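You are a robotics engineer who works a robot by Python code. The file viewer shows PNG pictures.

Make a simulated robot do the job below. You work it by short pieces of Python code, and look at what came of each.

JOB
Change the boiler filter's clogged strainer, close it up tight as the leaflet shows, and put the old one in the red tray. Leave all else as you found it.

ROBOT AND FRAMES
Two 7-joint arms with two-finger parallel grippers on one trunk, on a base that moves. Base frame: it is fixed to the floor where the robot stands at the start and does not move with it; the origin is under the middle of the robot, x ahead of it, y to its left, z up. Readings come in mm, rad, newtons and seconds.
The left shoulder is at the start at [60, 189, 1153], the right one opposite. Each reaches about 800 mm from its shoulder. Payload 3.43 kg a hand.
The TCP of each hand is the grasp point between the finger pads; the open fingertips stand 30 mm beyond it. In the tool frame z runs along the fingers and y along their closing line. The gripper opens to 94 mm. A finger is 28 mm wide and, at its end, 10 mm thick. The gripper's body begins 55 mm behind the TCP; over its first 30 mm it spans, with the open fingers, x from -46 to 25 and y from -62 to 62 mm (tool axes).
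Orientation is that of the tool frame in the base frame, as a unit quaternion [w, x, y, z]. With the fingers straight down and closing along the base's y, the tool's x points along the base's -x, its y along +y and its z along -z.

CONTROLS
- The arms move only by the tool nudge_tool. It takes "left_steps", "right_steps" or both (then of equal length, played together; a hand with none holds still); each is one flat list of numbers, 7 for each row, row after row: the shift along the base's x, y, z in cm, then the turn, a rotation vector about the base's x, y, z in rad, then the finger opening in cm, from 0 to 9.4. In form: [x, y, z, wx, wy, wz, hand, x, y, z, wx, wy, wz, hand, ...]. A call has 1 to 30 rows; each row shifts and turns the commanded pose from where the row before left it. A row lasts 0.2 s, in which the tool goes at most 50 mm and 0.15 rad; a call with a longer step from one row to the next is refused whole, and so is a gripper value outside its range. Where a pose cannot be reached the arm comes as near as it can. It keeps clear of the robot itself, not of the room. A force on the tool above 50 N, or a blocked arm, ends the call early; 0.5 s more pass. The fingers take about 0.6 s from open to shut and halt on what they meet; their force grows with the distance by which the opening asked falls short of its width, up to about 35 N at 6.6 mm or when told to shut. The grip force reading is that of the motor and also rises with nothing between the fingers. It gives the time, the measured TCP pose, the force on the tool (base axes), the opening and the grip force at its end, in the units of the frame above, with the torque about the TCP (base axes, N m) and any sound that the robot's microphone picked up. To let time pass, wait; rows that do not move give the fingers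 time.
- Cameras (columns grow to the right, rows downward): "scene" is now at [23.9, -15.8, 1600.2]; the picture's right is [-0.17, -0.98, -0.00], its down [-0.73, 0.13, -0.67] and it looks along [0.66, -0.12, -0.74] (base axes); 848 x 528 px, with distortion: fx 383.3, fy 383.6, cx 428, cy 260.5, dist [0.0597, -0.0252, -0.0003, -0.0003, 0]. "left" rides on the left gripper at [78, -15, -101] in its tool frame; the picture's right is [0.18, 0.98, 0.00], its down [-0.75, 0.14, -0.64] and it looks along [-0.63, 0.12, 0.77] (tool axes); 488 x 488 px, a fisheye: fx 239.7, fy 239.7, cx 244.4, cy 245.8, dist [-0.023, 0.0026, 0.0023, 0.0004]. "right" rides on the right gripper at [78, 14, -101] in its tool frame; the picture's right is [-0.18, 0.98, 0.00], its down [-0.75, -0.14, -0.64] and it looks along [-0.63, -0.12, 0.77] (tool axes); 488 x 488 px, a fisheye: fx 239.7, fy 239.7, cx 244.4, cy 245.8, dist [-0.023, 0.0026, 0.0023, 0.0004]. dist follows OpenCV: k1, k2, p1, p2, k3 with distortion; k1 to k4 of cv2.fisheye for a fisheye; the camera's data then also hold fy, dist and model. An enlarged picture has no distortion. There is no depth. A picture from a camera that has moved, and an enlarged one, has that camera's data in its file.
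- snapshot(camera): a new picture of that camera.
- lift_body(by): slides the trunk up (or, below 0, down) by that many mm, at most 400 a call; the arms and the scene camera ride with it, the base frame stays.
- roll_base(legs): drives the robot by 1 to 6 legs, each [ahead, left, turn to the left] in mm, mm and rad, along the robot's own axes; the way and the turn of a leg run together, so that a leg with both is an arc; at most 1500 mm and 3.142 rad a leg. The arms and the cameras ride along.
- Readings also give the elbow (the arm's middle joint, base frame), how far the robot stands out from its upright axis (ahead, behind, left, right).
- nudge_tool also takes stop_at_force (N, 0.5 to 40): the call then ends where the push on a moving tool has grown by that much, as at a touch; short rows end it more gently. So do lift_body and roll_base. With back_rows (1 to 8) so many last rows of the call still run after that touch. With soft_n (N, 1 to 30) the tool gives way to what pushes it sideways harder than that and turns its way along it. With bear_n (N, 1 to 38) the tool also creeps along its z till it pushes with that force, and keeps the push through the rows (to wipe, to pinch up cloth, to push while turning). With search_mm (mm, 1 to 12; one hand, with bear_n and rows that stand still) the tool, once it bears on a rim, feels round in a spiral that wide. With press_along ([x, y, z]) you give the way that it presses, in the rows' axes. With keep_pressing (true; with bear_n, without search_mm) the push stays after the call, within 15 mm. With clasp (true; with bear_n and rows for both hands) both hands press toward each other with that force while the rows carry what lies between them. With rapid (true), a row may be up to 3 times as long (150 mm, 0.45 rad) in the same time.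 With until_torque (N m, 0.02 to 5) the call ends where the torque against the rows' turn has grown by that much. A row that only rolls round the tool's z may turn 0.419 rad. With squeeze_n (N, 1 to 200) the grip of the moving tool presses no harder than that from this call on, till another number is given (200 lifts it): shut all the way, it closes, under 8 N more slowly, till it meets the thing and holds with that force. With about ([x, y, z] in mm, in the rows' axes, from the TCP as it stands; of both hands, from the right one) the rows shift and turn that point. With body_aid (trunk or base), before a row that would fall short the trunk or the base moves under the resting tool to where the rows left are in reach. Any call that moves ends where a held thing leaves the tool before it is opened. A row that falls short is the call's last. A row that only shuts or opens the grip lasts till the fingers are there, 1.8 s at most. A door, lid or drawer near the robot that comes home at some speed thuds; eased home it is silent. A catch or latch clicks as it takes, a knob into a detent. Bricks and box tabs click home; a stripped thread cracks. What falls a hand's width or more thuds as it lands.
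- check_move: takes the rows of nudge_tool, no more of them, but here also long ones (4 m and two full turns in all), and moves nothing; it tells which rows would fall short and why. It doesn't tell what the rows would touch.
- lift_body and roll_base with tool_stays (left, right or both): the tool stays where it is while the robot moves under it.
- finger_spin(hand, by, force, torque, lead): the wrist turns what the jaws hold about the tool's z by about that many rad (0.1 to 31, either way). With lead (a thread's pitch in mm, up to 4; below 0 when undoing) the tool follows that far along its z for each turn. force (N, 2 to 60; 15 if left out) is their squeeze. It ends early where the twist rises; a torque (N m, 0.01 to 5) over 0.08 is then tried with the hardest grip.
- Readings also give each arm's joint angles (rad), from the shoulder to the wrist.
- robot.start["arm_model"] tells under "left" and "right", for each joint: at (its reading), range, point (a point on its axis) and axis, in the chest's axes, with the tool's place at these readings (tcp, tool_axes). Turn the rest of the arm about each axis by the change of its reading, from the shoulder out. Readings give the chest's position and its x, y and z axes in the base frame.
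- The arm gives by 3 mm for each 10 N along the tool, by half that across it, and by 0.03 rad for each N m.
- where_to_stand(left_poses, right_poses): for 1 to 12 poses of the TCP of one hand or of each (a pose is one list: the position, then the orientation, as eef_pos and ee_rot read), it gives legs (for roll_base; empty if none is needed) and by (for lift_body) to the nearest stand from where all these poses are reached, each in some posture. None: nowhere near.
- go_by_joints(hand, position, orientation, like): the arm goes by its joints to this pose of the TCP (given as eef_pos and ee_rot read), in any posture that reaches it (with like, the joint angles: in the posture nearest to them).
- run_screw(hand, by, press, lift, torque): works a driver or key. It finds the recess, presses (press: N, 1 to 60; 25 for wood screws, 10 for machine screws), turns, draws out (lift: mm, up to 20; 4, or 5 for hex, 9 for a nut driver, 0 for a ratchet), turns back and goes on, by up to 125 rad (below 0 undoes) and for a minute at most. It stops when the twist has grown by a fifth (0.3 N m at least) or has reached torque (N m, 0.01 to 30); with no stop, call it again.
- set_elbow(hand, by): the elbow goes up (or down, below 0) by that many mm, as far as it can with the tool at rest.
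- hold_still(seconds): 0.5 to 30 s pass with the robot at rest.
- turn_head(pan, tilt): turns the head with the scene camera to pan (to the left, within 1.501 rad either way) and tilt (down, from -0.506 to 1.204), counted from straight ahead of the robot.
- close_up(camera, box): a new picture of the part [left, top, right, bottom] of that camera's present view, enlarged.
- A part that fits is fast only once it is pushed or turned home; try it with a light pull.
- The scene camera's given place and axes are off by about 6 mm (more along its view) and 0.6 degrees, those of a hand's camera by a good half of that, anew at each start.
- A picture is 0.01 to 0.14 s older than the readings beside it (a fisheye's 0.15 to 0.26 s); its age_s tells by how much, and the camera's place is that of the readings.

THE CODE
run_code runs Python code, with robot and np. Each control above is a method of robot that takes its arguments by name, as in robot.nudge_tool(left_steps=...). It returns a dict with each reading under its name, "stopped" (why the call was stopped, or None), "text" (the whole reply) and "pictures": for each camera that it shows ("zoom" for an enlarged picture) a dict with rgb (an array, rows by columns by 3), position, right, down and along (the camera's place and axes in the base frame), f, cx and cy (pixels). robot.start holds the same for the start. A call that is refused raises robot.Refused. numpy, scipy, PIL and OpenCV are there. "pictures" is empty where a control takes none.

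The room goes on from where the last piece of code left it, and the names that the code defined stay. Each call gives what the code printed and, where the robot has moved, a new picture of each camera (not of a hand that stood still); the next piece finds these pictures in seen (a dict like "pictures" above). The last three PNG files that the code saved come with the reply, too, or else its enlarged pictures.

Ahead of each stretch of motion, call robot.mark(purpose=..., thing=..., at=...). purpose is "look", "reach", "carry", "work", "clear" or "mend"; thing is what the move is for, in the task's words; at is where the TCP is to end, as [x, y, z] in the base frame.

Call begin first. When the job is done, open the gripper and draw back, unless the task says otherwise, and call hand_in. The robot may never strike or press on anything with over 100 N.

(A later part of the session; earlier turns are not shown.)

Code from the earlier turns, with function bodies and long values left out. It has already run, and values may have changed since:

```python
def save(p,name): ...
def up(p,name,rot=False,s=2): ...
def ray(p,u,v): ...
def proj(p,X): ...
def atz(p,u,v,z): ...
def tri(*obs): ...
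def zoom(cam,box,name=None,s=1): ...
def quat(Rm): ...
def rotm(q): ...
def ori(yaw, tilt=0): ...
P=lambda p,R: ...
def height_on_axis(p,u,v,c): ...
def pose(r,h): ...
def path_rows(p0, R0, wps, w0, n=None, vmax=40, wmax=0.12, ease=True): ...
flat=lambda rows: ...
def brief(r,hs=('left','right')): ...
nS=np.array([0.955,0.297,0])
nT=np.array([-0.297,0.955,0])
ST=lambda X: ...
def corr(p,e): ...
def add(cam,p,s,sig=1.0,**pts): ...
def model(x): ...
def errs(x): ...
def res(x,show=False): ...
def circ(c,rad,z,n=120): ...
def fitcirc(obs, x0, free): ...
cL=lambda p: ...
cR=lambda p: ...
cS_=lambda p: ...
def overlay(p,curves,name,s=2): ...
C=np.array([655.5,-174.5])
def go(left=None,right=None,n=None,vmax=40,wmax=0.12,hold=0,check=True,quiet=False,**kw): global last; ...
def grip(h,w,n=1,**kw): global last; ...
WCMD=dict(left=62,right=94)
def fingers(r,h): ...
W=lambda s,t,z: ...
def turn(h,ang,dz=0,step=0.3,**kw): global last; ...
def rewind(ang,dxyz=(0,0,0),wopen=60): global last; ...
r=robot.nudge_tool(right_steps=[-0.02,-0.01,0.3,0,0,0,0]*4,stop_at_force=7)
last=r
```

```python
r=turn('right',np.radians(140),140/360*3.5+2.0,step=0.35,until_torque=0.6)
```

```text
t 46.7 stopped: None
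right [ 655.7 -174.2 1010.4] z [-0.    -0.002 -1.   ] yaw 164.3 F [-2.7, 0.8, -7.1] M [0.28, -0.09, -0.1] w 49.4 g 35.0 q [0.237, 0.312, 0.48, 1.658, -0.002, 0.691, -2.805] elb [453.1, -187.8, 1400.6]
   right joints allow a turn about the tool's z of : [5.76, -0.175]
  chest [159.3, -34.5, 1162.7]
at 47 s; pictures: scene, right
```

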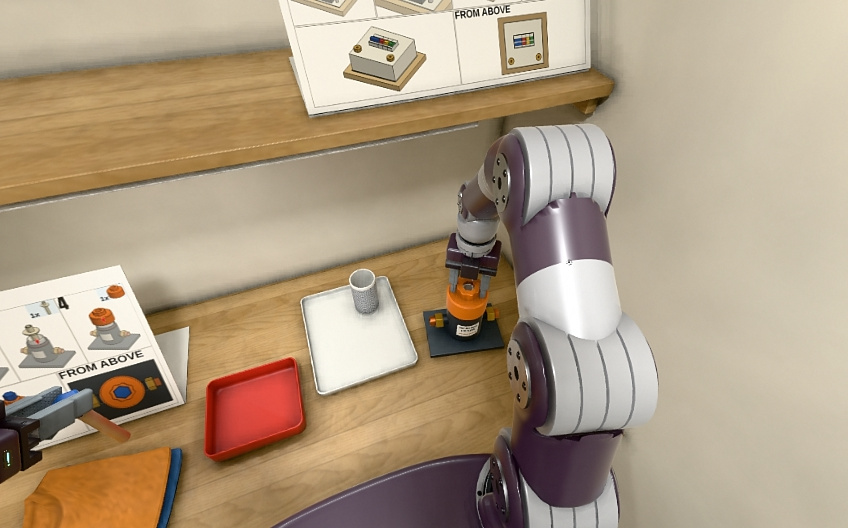

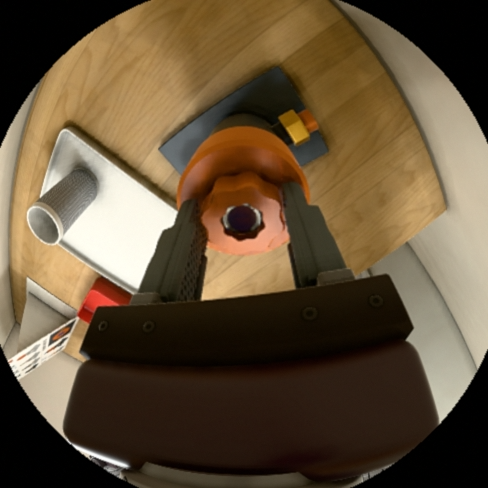

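```python
z1=zoom('left',[20,110,62,170]);overlay(cL(z1),[circ(C,42.9,925.6),circ(C,42.9,935.6)],'a.png')
z2=zoom('scene',[435,275,500,345]);overlay(cS_(z2),[circ(C,42.9,925.6),circ(C,42.9,935.6)],'b.png',1.3)
z3=zoom('right',[170,120,320,270]);up(z3,'c.png',False,2)
```

```text
at 47 s; pictures: a.png, b.png, c.png
```

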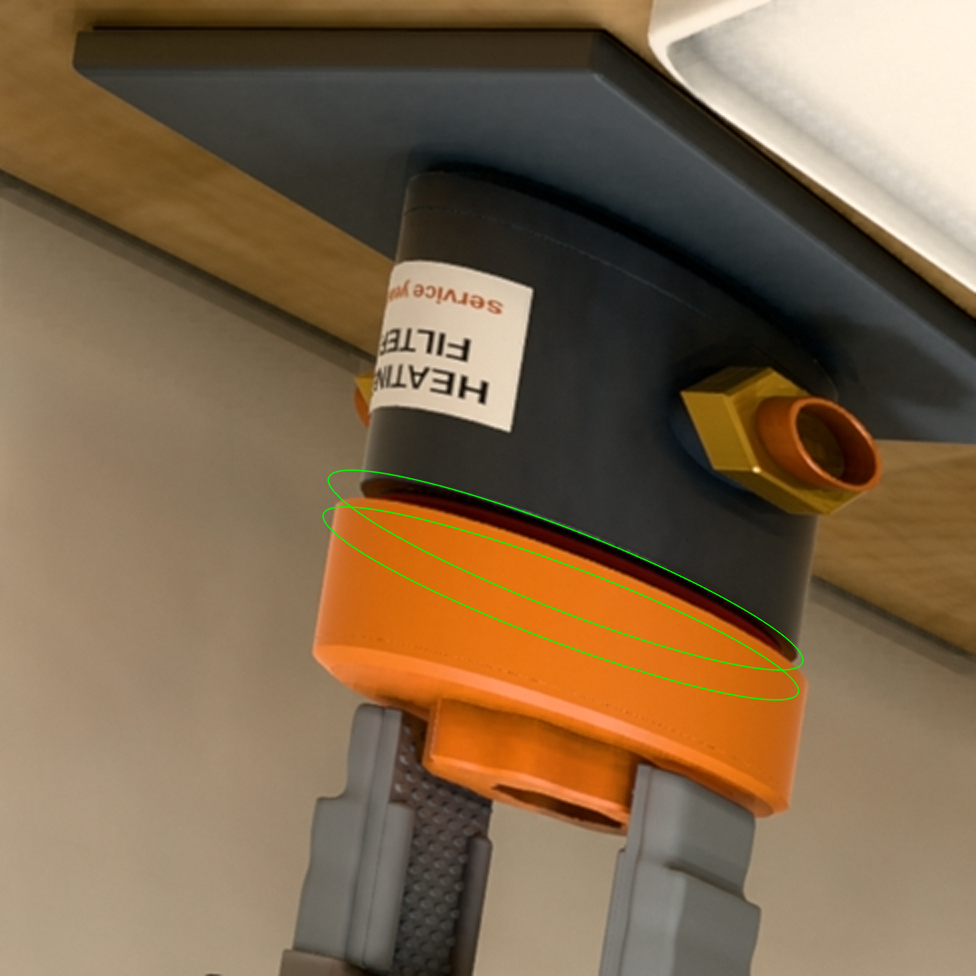

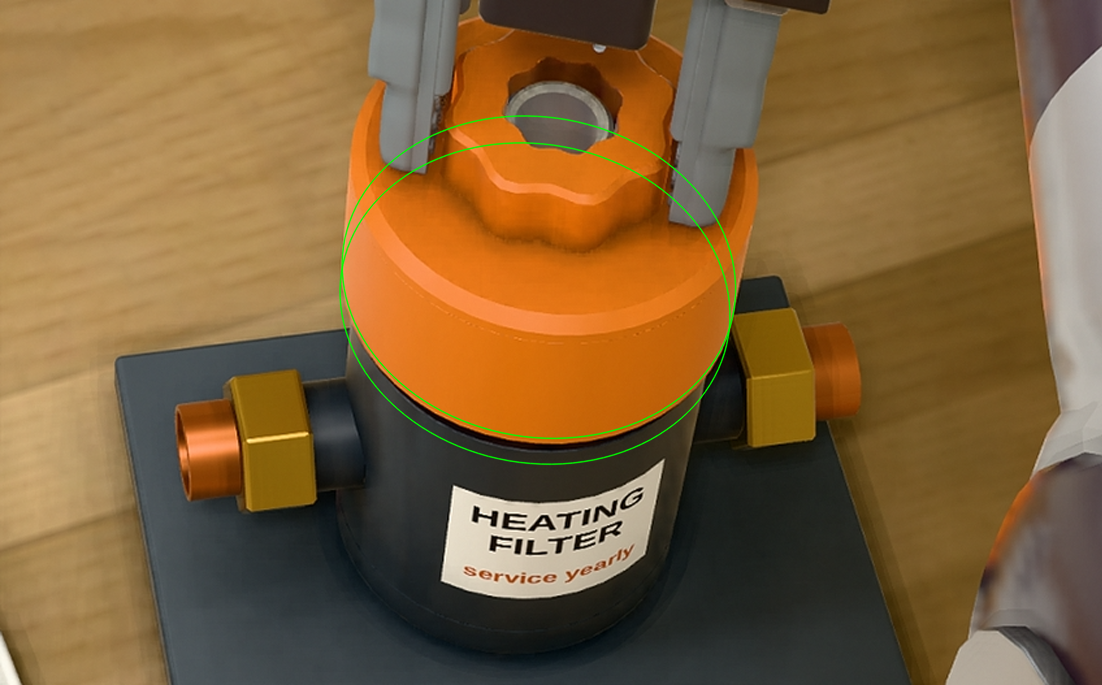

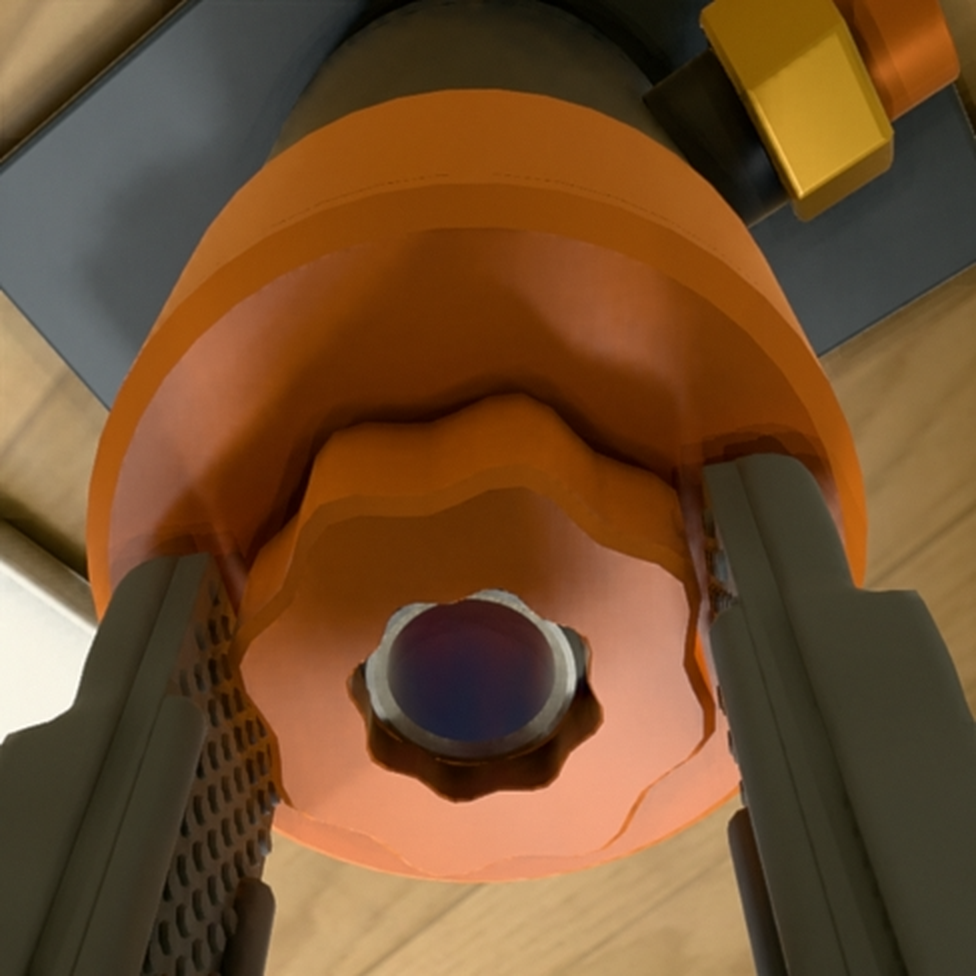

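```python
def rewind(ang,dxyz=(0,0,0),wopen=60):
    global last
    n=int(np.ceil(abs(ang)/0.41));d=np.array(dxyz,float)/10
    rows=[list(d)+[0,0,0,wopen/10]]+[[0,0,0,0,0,0,wopen/10]]+[[0,0,0,0,0,ang/n,wopen/10]]*n+[[0,0,0,0,0,0,0]]
    r=robot.nudge_tool(right_steps=flat(rows));last=r;WCMD['right']=0;brief(r,('right',));return r
r=rewind(-np.radians(270),(-0.3,0,-2.0))
g4=last
r=turn('right',np.radians(135),135/360*3.5+1.7,step=0.35,until_torque=0.6)
```

```text
t 50.7 stopped: None
right [ 656.1 -173.1 1010.4] z [ 0.005 -0.004 -1.   ] yaw -105.4 F [-2.6, 0.6, 0.5] M [0.06, 0.24, 0.05] w 47.4 g 34.6 q [0.237, 0.309, 0.482, 1.66, -0.003, 0.686, 1.906] elb [455.4, -188.0, 1402.1]
   right joints allow a turn about the tool's z of : [1.047, -4.887]
  chest [158.7, -34.3, 1162.7]
t 52.6 stopped: None
right [ 655.2 -174.4 1013.2] z [ 0.001 -0.004 -1.   ] yaw 29.4 F [-1.0, -0.4, -0.5] M [0.02, 0.01, 0.0] w 47.2 g 34.5 q [0.236, 0.305, 0.48, 1.658, -0.007, 0.696, -0.447] elb [453.5, -186.4, 1404.5]
   right joints allow a turn about the tool's z of : [3.316, -2.443]
  chest [159.1, -34.5, 1162.8]
at 53 s; pictures: scene, right
```

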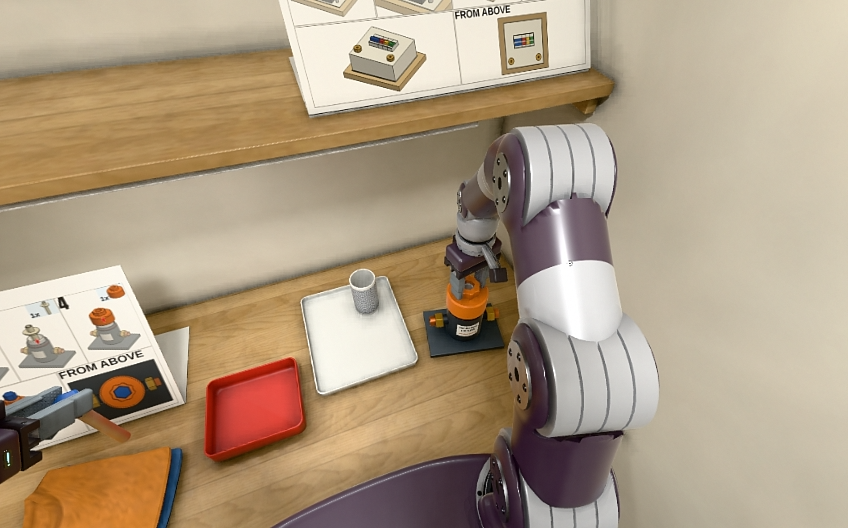

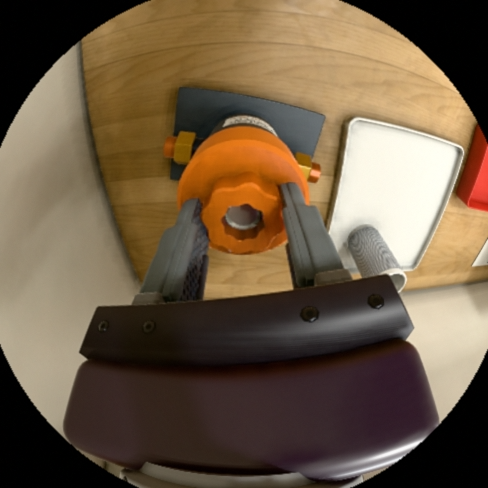

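```python
g4end=last
z1=zoom('left',[0,215,90,400],'a.png',2)
z2=zoom('left',[0,225,70,320],'b.png',2)
z3=zoom('scene',[440,60,640,240],'c.png',1.3)
```

```text
at 53 s; pictures: a.png, b.png, c.png
```

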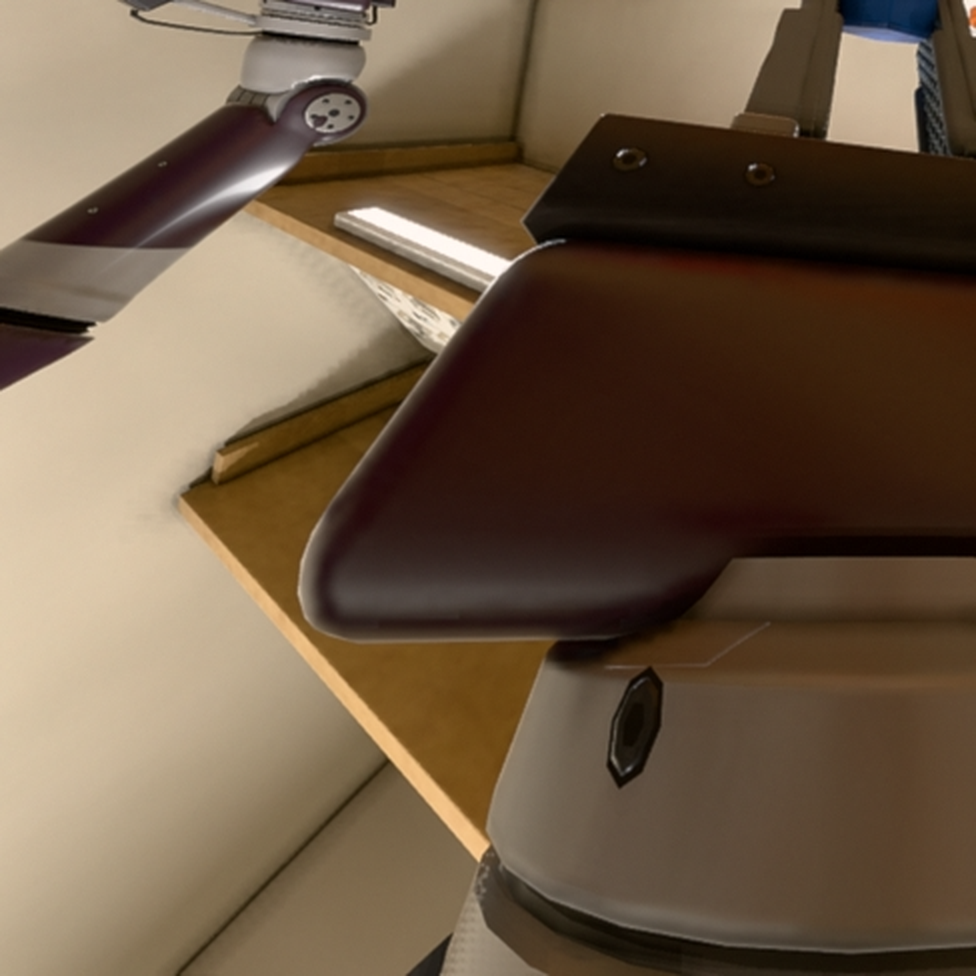

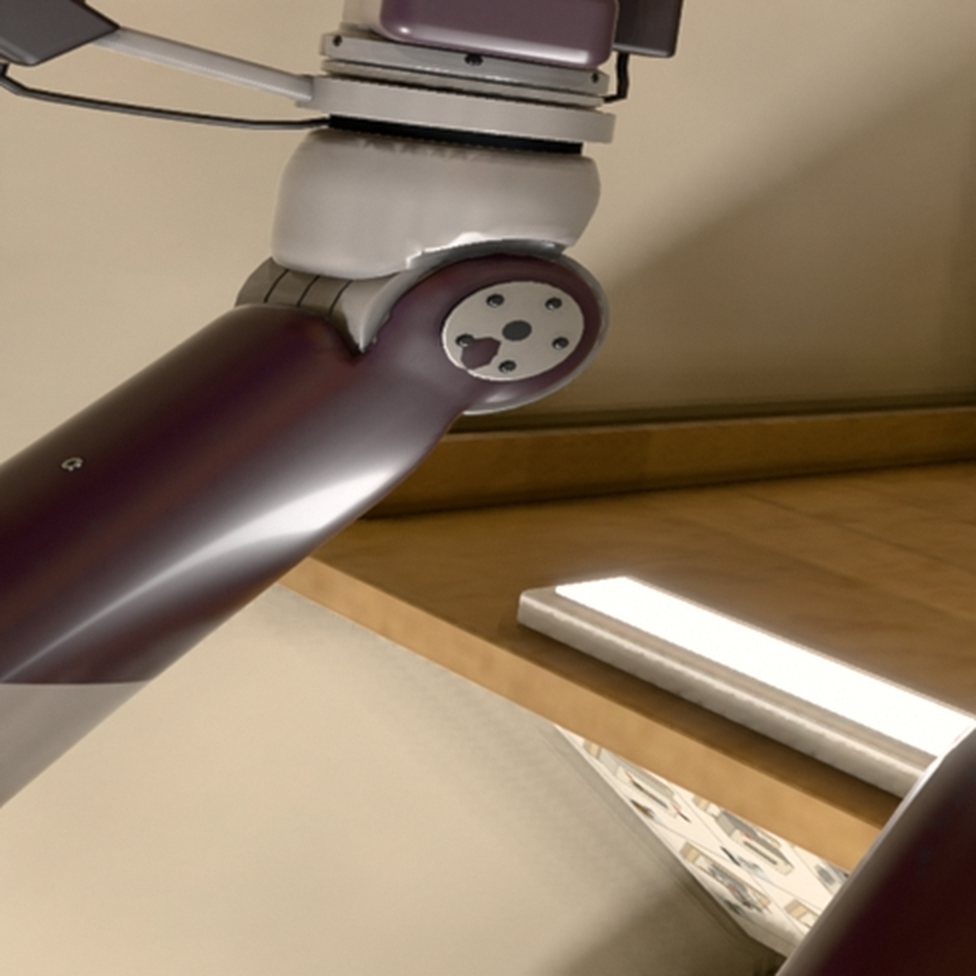

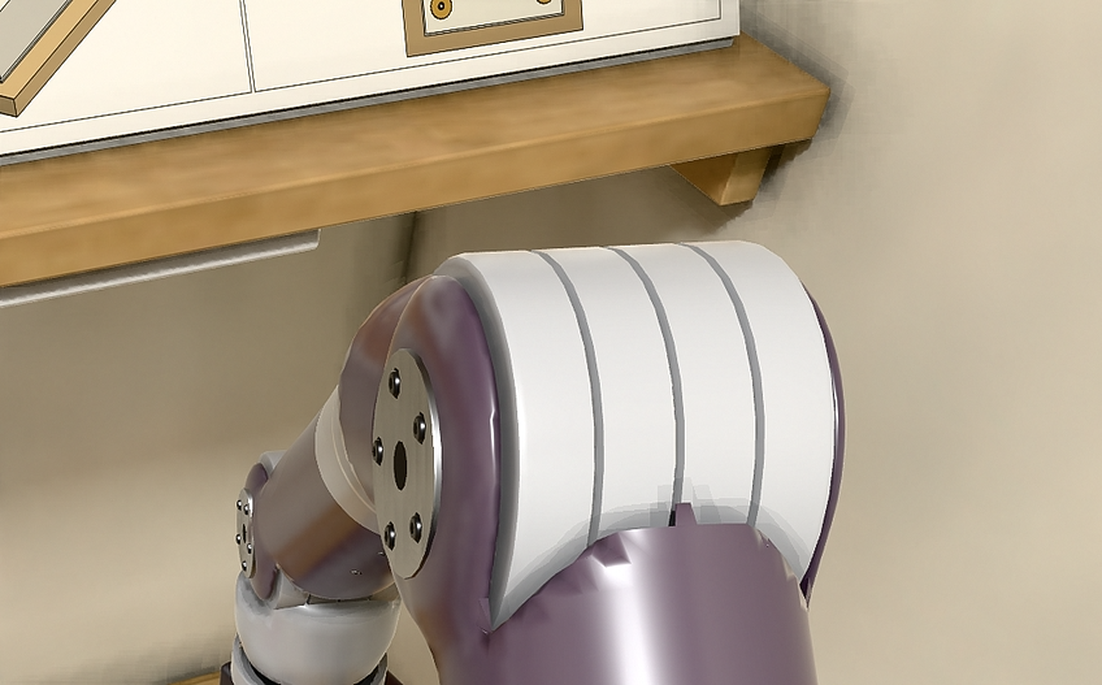

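```python
a,rs=tri((cL(z2),520/2,596/2),(cS_(z3),318/1.3,247/1.3));print('lamp corner',a,ST(a),rs)
a,rs=tri((cL(z1),181/2,497/2),(cL(z1),181/2,497/2)) if False else (None,None)
# shelf lower front edge: line from planes of two cameras
def plane(p,a,b):
    o,d1=ray(p,*a);_,d2=ray(p,*b);n=np.cross(d1,d2);n/=np.linalg.norm(n);return n,n@o
def line2(P1,P2,t):
    A=np.array([P1[0],P2[0],nT]);return np.linalg.solve(A,[P1[1],P2[1],t])
P1=plane(cL(z2),(312/2,556/2),(880/2,829/2));P2=plane(cS_(z3),(0,284/1.3),(812/1.3,140/1.3))
for t in(-400,-300,-200): print('shelf lower edge',ST(line2(P1,P2,t)))
a,rs=tri((cL(z2),516/2,330/2),(cS_(z3),244/1.3,530/1.3));print('wrist disc',a,ST(a),rs)
o,d=ray(cL(z2),510/2,412/2);print('wrist top',height_on_axis(cL(z2),500/2,412/2,a[:2]))
```

```text
lamp corner [ 681.8 -160.5 1328.4] [ 603. -356. 1328.] [0.1, 0.1]
shelf lower edge [ 595. -400. 1341.]
shelf lower edge [ 594. -300. 1342.]
shelf lower edge [ 593. -200. 1343.]
wrist disc [ 653.9 -138.7 1217.6] [ 583. -327. 1218.] [0.6, 0.6]
wrist top [ 652.7 -139.5 1247.9]
at 53 s; pictures: none, as the robot has not moved
```

```python
robot.mark(purpose='carry',thing='orange cap to the white tray',at=W(588,-178,901).tolist())
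r=robot.nudge_tool(right_steps=[0,0,0.4,0,0,0,0]*3,stop_at_force=7);last=r;brief(r,('right',))
if r['stopped'] is None:
    r=robot.nudge_tool(right_steps=flat([[0,0,d,0,0,0,0] for d in (0.8,1.4,1.4,1.0,0.4)]));last=r;brief(r,('right',))
```

```text
t 53.6 stopped: None
right [ 655.9 -174.7 1024.4] z [-0.001 -0.004 -1.   ] yaw 29.4 F [0.1, 0.6, -0.3] M [0.0, -0.02, 0.01] w 47.2 g 34.9 q [0.237, 0.29, 0.464, 1.656, -0.007, 0.731, -0.443] elb [448.1, -186.1, 1407.2]
   right joints allow a turn about the tool's z of : [3.316, -2.443]
  chest [158.9, -34.5, 1162.7]
t 55.1 stopped: None
right [ 656.6 -172.4 1074.7] z [ 0.002 -0.006 -1.   ] yaw 29.4 F [0.2, 0.1, -1.4] M [0.01, 0.0, -0.01] w 47.2 g 35.0 q [0.234, 0.209, 0.4, 1.634, -0.005, 0.897, -0.442] elb [421.6, -185.3, 1421.8]
   right joints allow a turn about the tool's z of : [3.316, -2.443]
  chest [158.2, -35.0, 1155.5]
at 55 s; pictures: scene, right
```

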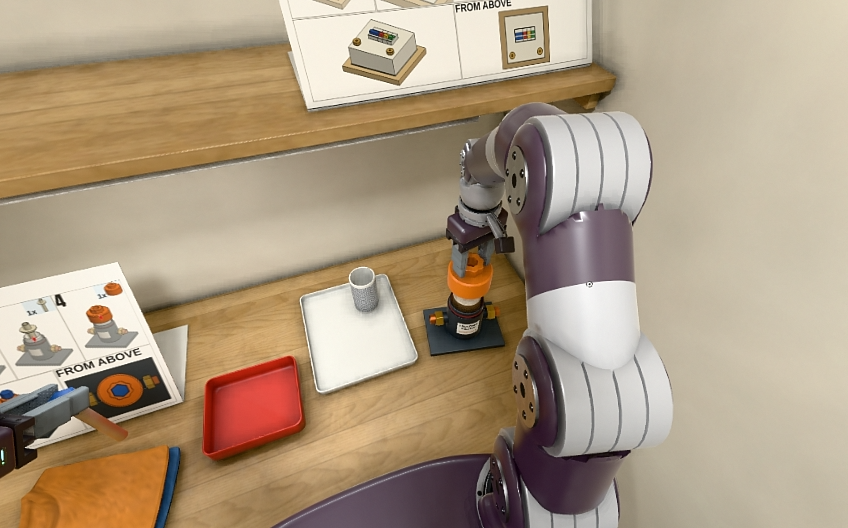

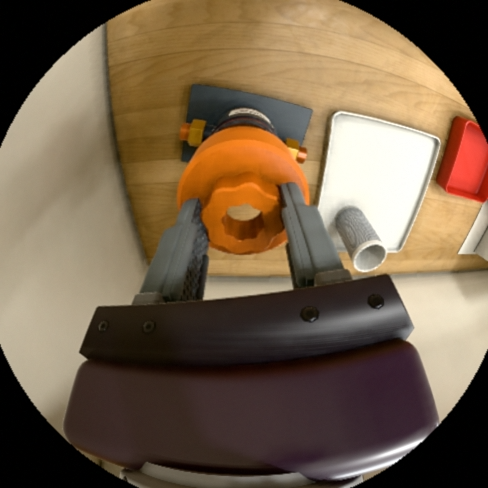

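```python
capUp=last
zLo=zoom('left',[15,120,62,185]);overlay(cL(zLo),[circ(C,11.9,988.2)],'a.png')
zRcap=zoom('right',[170,110,320,260],'b.png',2)
zRn=zoom('right',[325,195,400,275],'c.png',2)
```

```text
at 55 s; pictures: a.png, b.png, c.png
```

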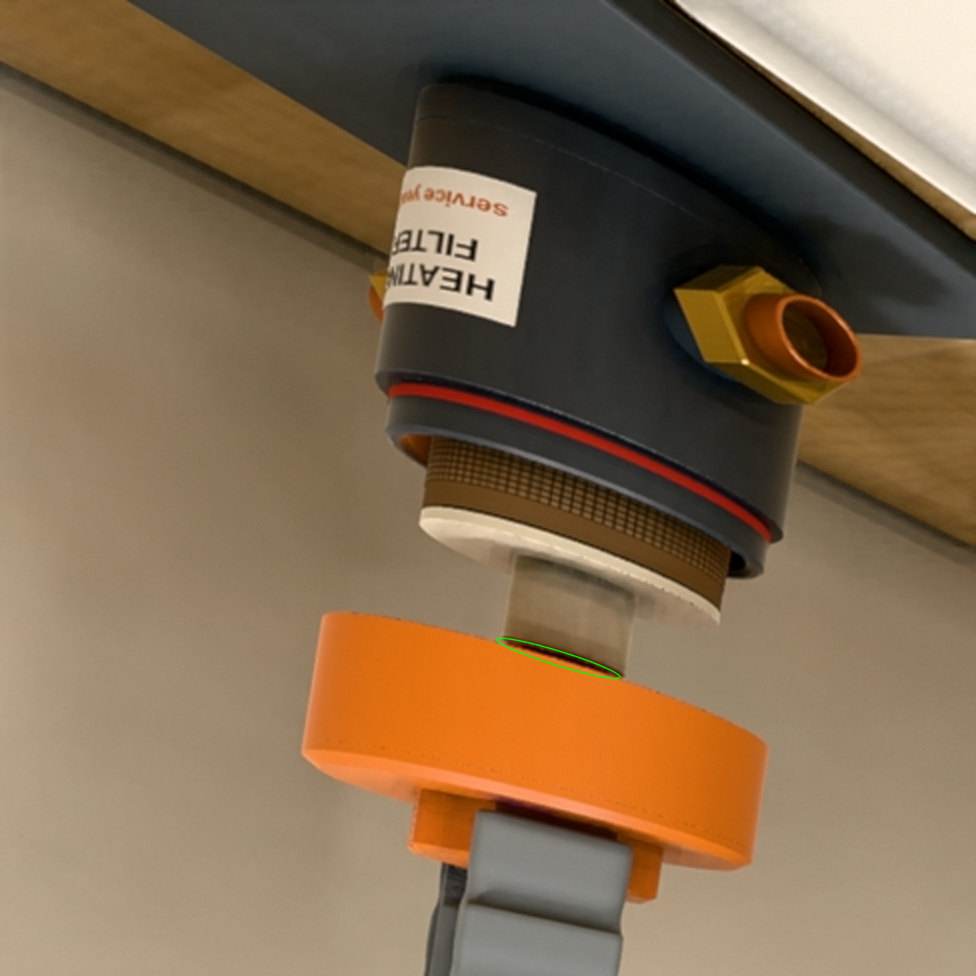

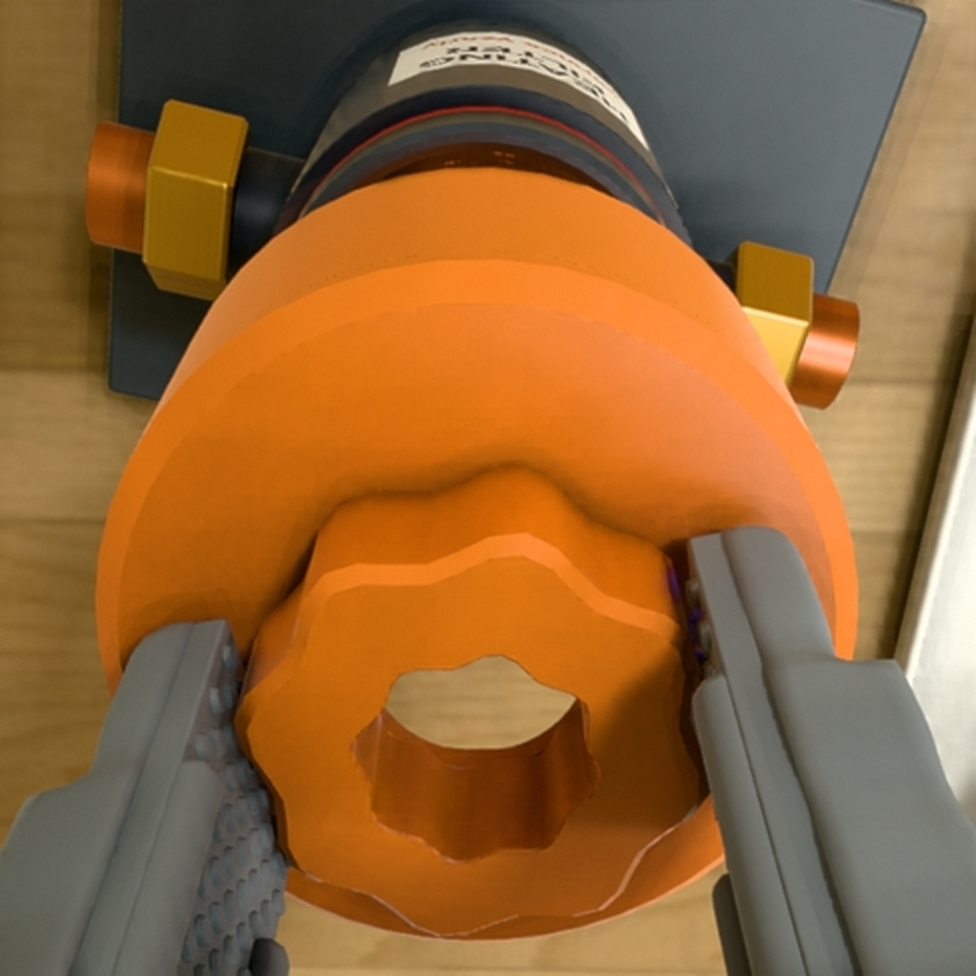

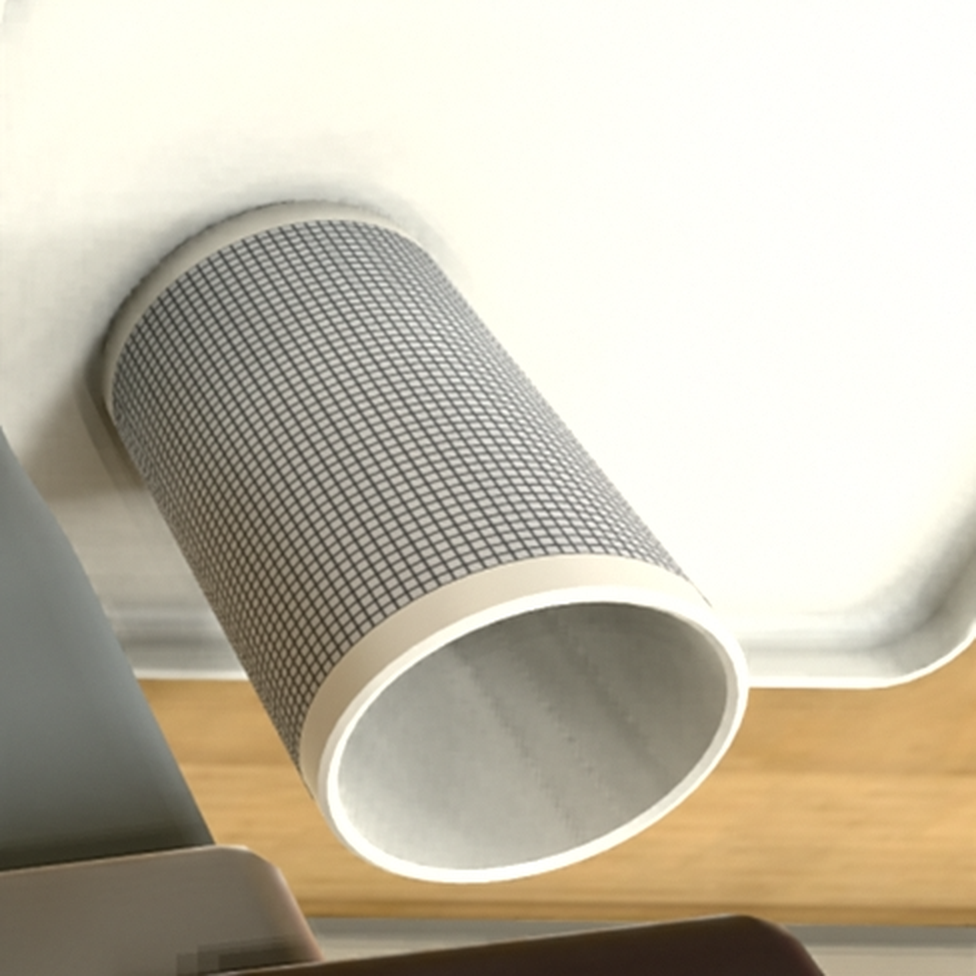

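```python
Rcap=pose(last,'right')[1]
capPark=W(590,-180,901)
r=go(right=[(W(572,-275,1073),Rcap,0),(W(584,-200,1010),Rcap,0),(W(590,-180,950),Rcap,0),(capPark+[0,0,9],Rcap,0)],n=11)
r=robot.nudge_tool(right_steps=[0,0,-0.3,0,0,0,0]*6,stop_at_force=3);last=r;brief(r,('right',))
```

```text
t 57.7 stopped: None
right [615.9   3.1 911.7] z [ 0.002 -0.006 -1.   ] yaw 29.4 F [0.3, -1.5, -0.4] M [0.01, -0.01, -0.01] w 47.2 g 35.3 q [-0.229, 0.522, 0.572, 1.538, -0.01, 0.51, 0.024] elb [475.3, -79.4, 1336.7]
   right joints allow a turn about the tool's z of : [2.967, -2.967]
  chest [159.0, -35.0, 1155.2]
t 59.2 stopped: stopped in row 5 (right hand): the force on the tool changed by as much as was asked; the commanded pose now lies on the row's line, as far along as the tool got
right [615.4   3.9 901.1] z [ 0.002 -0.006 -1.   ] yaw 29.4 F [-1.0, -0.3, -0.2] M [0.03, -0.04, -0.01] w 47.2 g 35.3 q [-0.227, 0.545, 0.579, 1.525, -0.009, 0.492, 0.023] elb [479.5, -77.6, 1332.4]
   right joints allow a turn about the tool's z of : [2.967, -2.967]
   stopped in row 5 (right hand) : the force on the tool changed by as much as was asked; the commanded pose now lies on the row's line, as far along as the tool got
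  chest [158.9, -34.9, 1155.2]
at 59 s; pictures: scene, right
```

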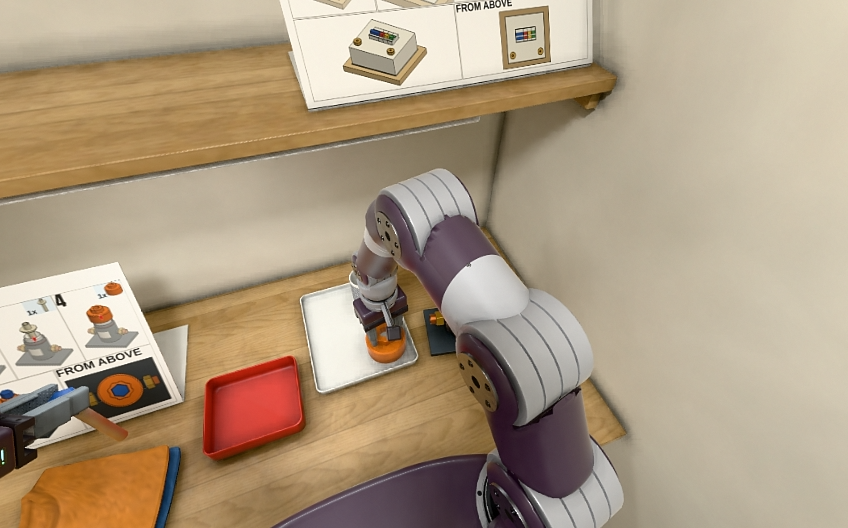

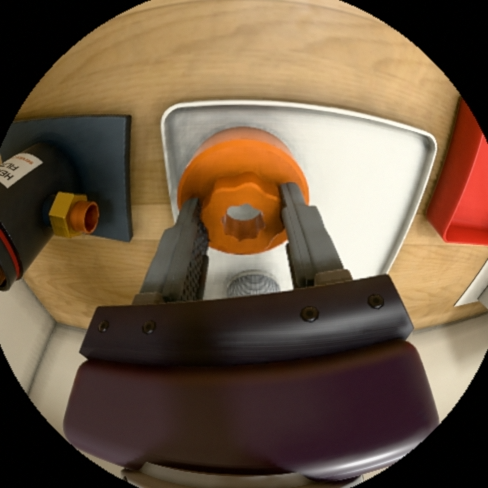

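```python
capDown=last
zLo2=zoom('left',[15,120,62,185],'a.png',2)
zRo=zoom('right',[0,195,60,300],'b.png',2)
print('flange top',fitcirc([(cL(zLo),2,[(421,520),(470,520),(560,541),(650,578),(715,618)])],[655.9,-173.9,29,960],[2,3]))
for nm,uv in dict(neck_l=(386,428),neck_r=(764,572),flange_l=(420,520),flange_r=(720,622),str_l=(424,507),str_r=(721,608),ring_l=(389,392)).items():
    print(nm,height_on_axis(cL(zLo),uv[0]/2,uv[1]/2,C))
```

```text
flange top (array([ 655.9, -173.9,   28.5,  959.6]), 0.64)
neck_l [ 625.5 -193.2  937.4]
neck_r [ 685.7 -150.8  939. ]
flange_l [ 632.1 -189.4  960.3]
flange_r [ 679.8 -155.9  960.4]
str_l [ 632.4 -189.2  956.1]
str_r [ 679.7 -156.   955.7]
ring_l [ 625.2 -193.4  926.8]
at 59 s; pictures: a.png, b.png
```

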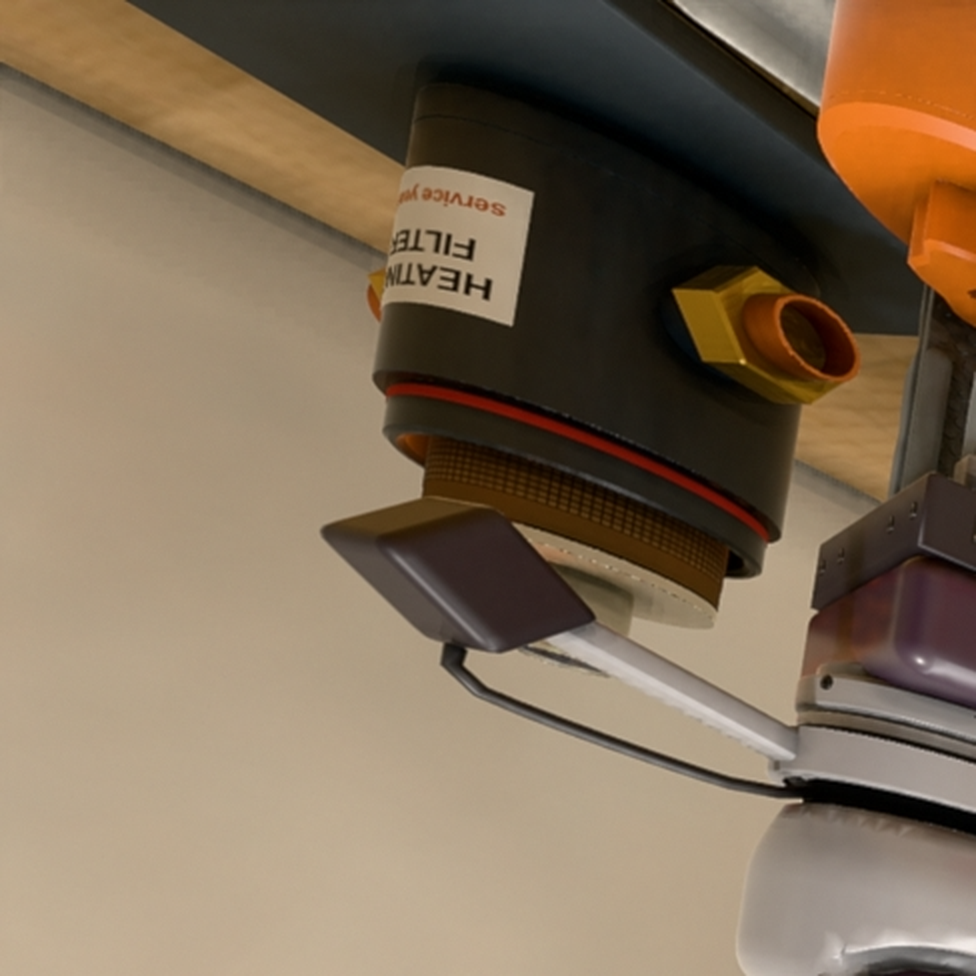

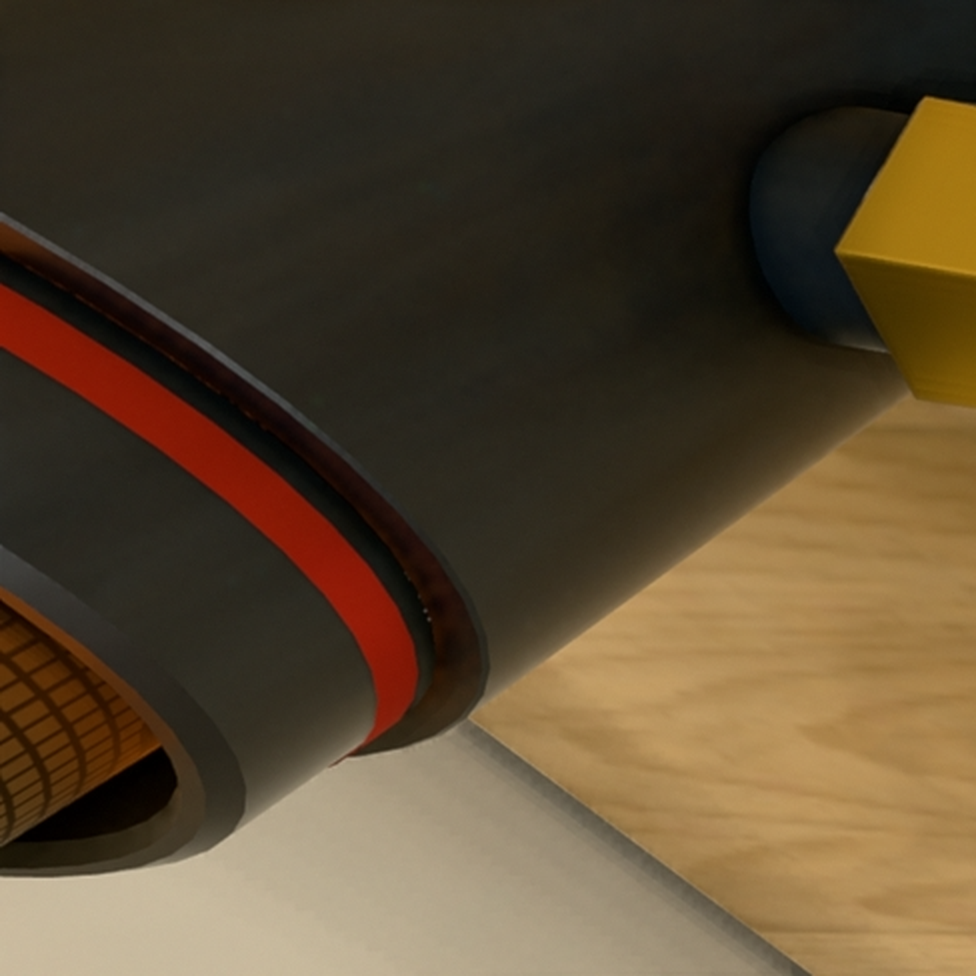

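```python
CS=np.array([655.9,-173.9])
robot.mark(purpose='clear',thing='orange cap',at=(capPark+[0,0,35]).tolist())
grip('right',62)
Rsl=ori(17,20);gS=np.r_[CS,996.5]+1.5*nS
robot.mark(purpose='reach',thing='flanged sleeve',at=gS.tolist())
p0=pose(last,'right')[0]
r=go(right=[(p0+[0,0,35],Rcap,62),(W(562,-235,1015),ori(23,10),56),(W(556,-320,1035),ori(18,18),48),(gS-28*Rsl[:,2],Rsl,44),(gS,Rsl,44)],n=12)
```

```text
t 59.7 stopped: None
right [616.9   2.9 902. ] z [ 0.002 -0.006 -1.   ] yaw 29.4 F [-0.4, -0.2, -0.4] M [-0.03, 0.03, 0.02] w 61.8 g 0.1 q [-0.227, 0.546, 0.578, 1.524, -0.009, 0.496, 0.024] elb [478.3, -76.3, 1326.3]
   left_mean force : [-0.18, 0.06, -1.89]
   right_mean force : [0.18, -0.04, -0.22]
   right joints allow a turn about the tool's z of : [2.967, -2.967]
  chest [159.0, -34.9, 1155.2]
t 62.6 stopped: None
right [ 655.6 -175.6  996.4] z [ 0.327  0.106 -0.939] yaw 17.0 F [0.2, 0.6, -0.2] M [-0.03, 0.0, -0.01] w 44.2 g 0.0 q [0.297, 0.047, 0.752, 1.785, 0.454, 0.243, -0.719] elb [417.0, -195.6, 1400.6]
   right joints allow a turn about the tool's z of : [4.189, -2.443]
  chest [157.4, -35.1, 1156.7]
at 63 s; pictures: scene, right
```

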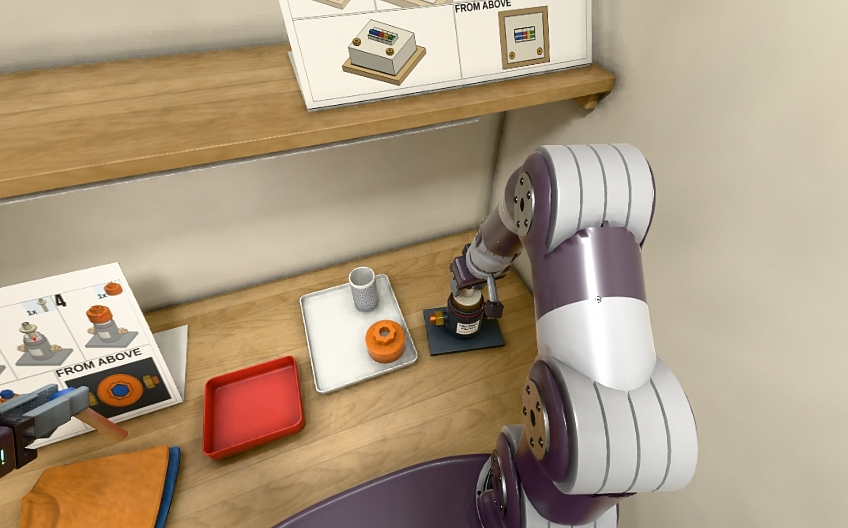

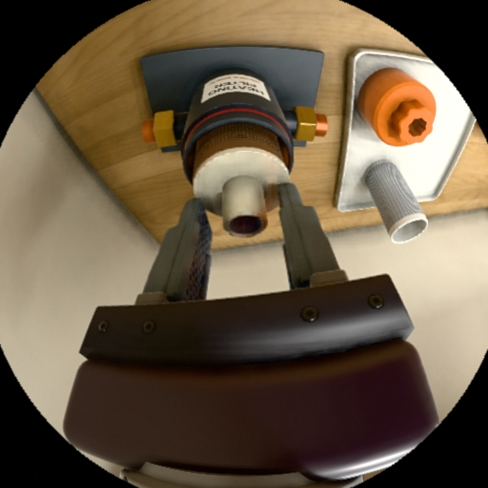

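```python
z1=zoom('right',[175,115,315,255]);overlay(cR(z1),[circ(CS,11.9,988.2),circ(CS,28.7,960),circ(C,37,939)]+fingers(last,'right'),'a.png')
zSlv0=z1
```

```text
at 63 s; pictures: a.png
```

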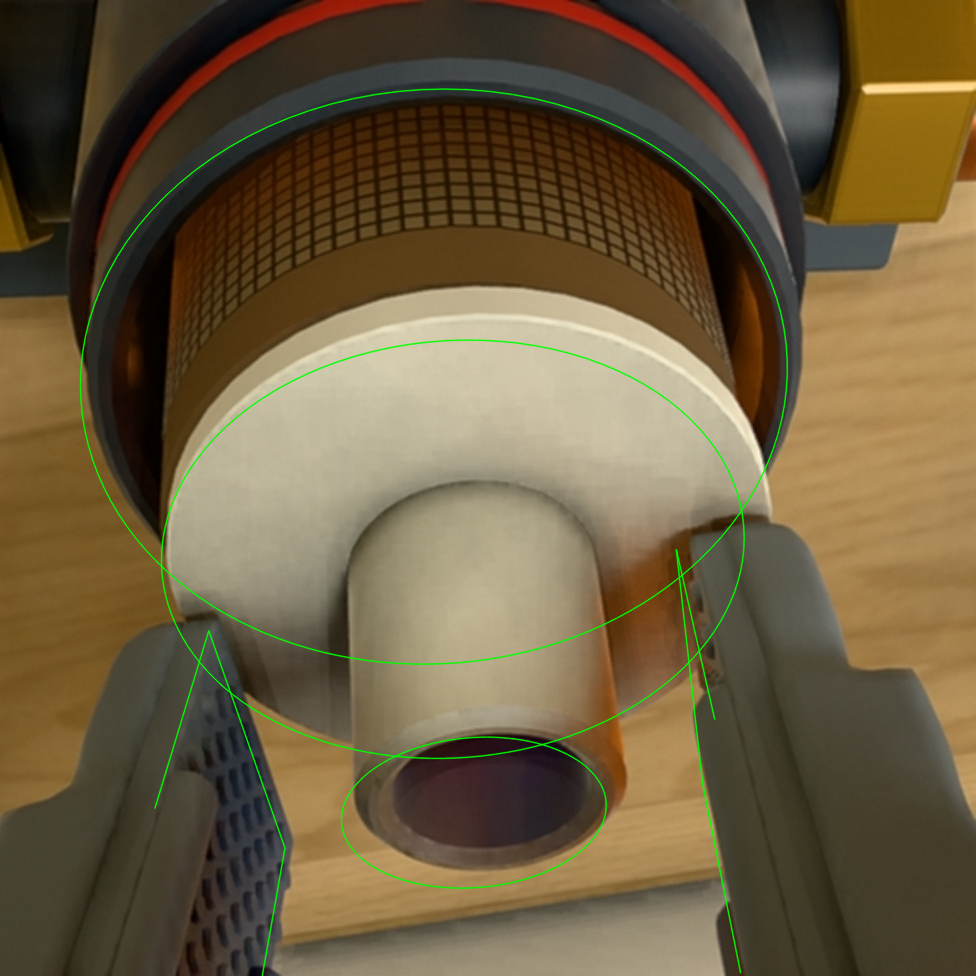

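```python
d=(1.8*nT)/10
r=robot.nudge_tool(right_steps=[d[0],d[1],0,0,0,0,3.4, 0,0,0,0,0,0,0],squeeze_n=22);last=r;WCMD['right']=0;brief(r,('right',))
slGrip=last
robot.mark(purpose='carry',thing='flanged sleeve to the white tray',at=W(590,-75,956).tolist())
r=robot.nudge_tool(right_steps=[0,0,0.4,0,0,0,0]*3,stop_at_force=6);last=r;brief(r,('right',))
```

```text
t 63.9 stopped: None
right [ 656.4 -172.6  996.1] z [ 0.327  0.103 -0.939] yaw 17.1 F [0.2, -0.3, 0.3] M [0.02, -0.02, -0.01] w 22.6 g 20.3 q [0.288, 0.056, 0.737, 1.794, 0.433, 0.241, -0.689] elb [415.2, -194.0, 1401.3]
   right joints allow a turn about the tool's z of : [4.189, -2.443]
  chest [157.6, -35.1, 1156.7]
t 65.0 stopped: None
right [ 655.7 -172.  1007.1] z [ 0.327  0.103 -0.939] yaw 17.1 F [-0.2, -0.4, -0.4] M [0.02, 0.0, -0.01] w 22.6 g 19.9 q [0.286, 0.047, 0.7, 1.813, 0.389, 0.265, -0.646] elb [409.5, -195.8, 1404.6]
   right joints allow a turn about the tool's z of : [4.014, -2.443]
  chest [157.6, -35.0, 1156.7]
at 65 s; pictures: scene, right
```

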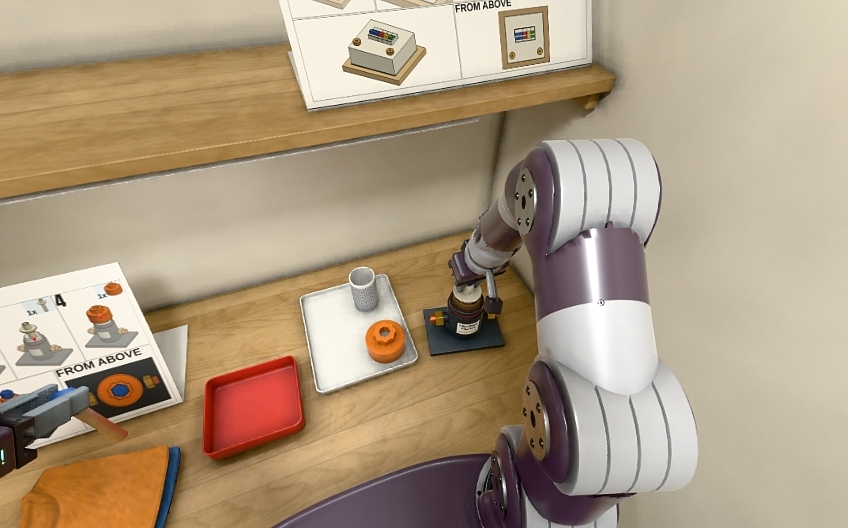

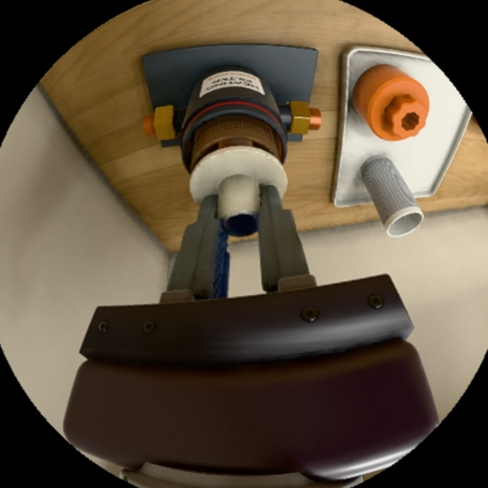

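```python
r=robot.nudge_tool(right_steps=flat([[0,0,d,0,0,0,0] for d in (1.2,2.4,2.8,2.4,1.2)]));last=r;brief(r,('right',))
slUp=last
zLsl=zoom('left',[12,125,62,200],'a.png',2)
zRsl=zoom('right',[180,75,300,245],'b.png',2)
```

```text
t 66.6 stopped: None
right [ 656.3 -171.4 1108.5] z [ 0.327  0.103 -0.939] yaw 17.1 F [-0.2, -0.1, -0.4] M [0.01, -0.01, 0.02] w 22.6 g 20.3 q [0.288, -0.065, 0.487, 1.833, 0.188, 0.559, -0.429] elb [356.9, -195.1, 1445.4]
   right joints allow a turn about the tool's z of : [3.316, -2.618]
  chest [157.5, -35.0, 1156.7]
at 67 s; pictures: scene, right, a.png, b.png
```

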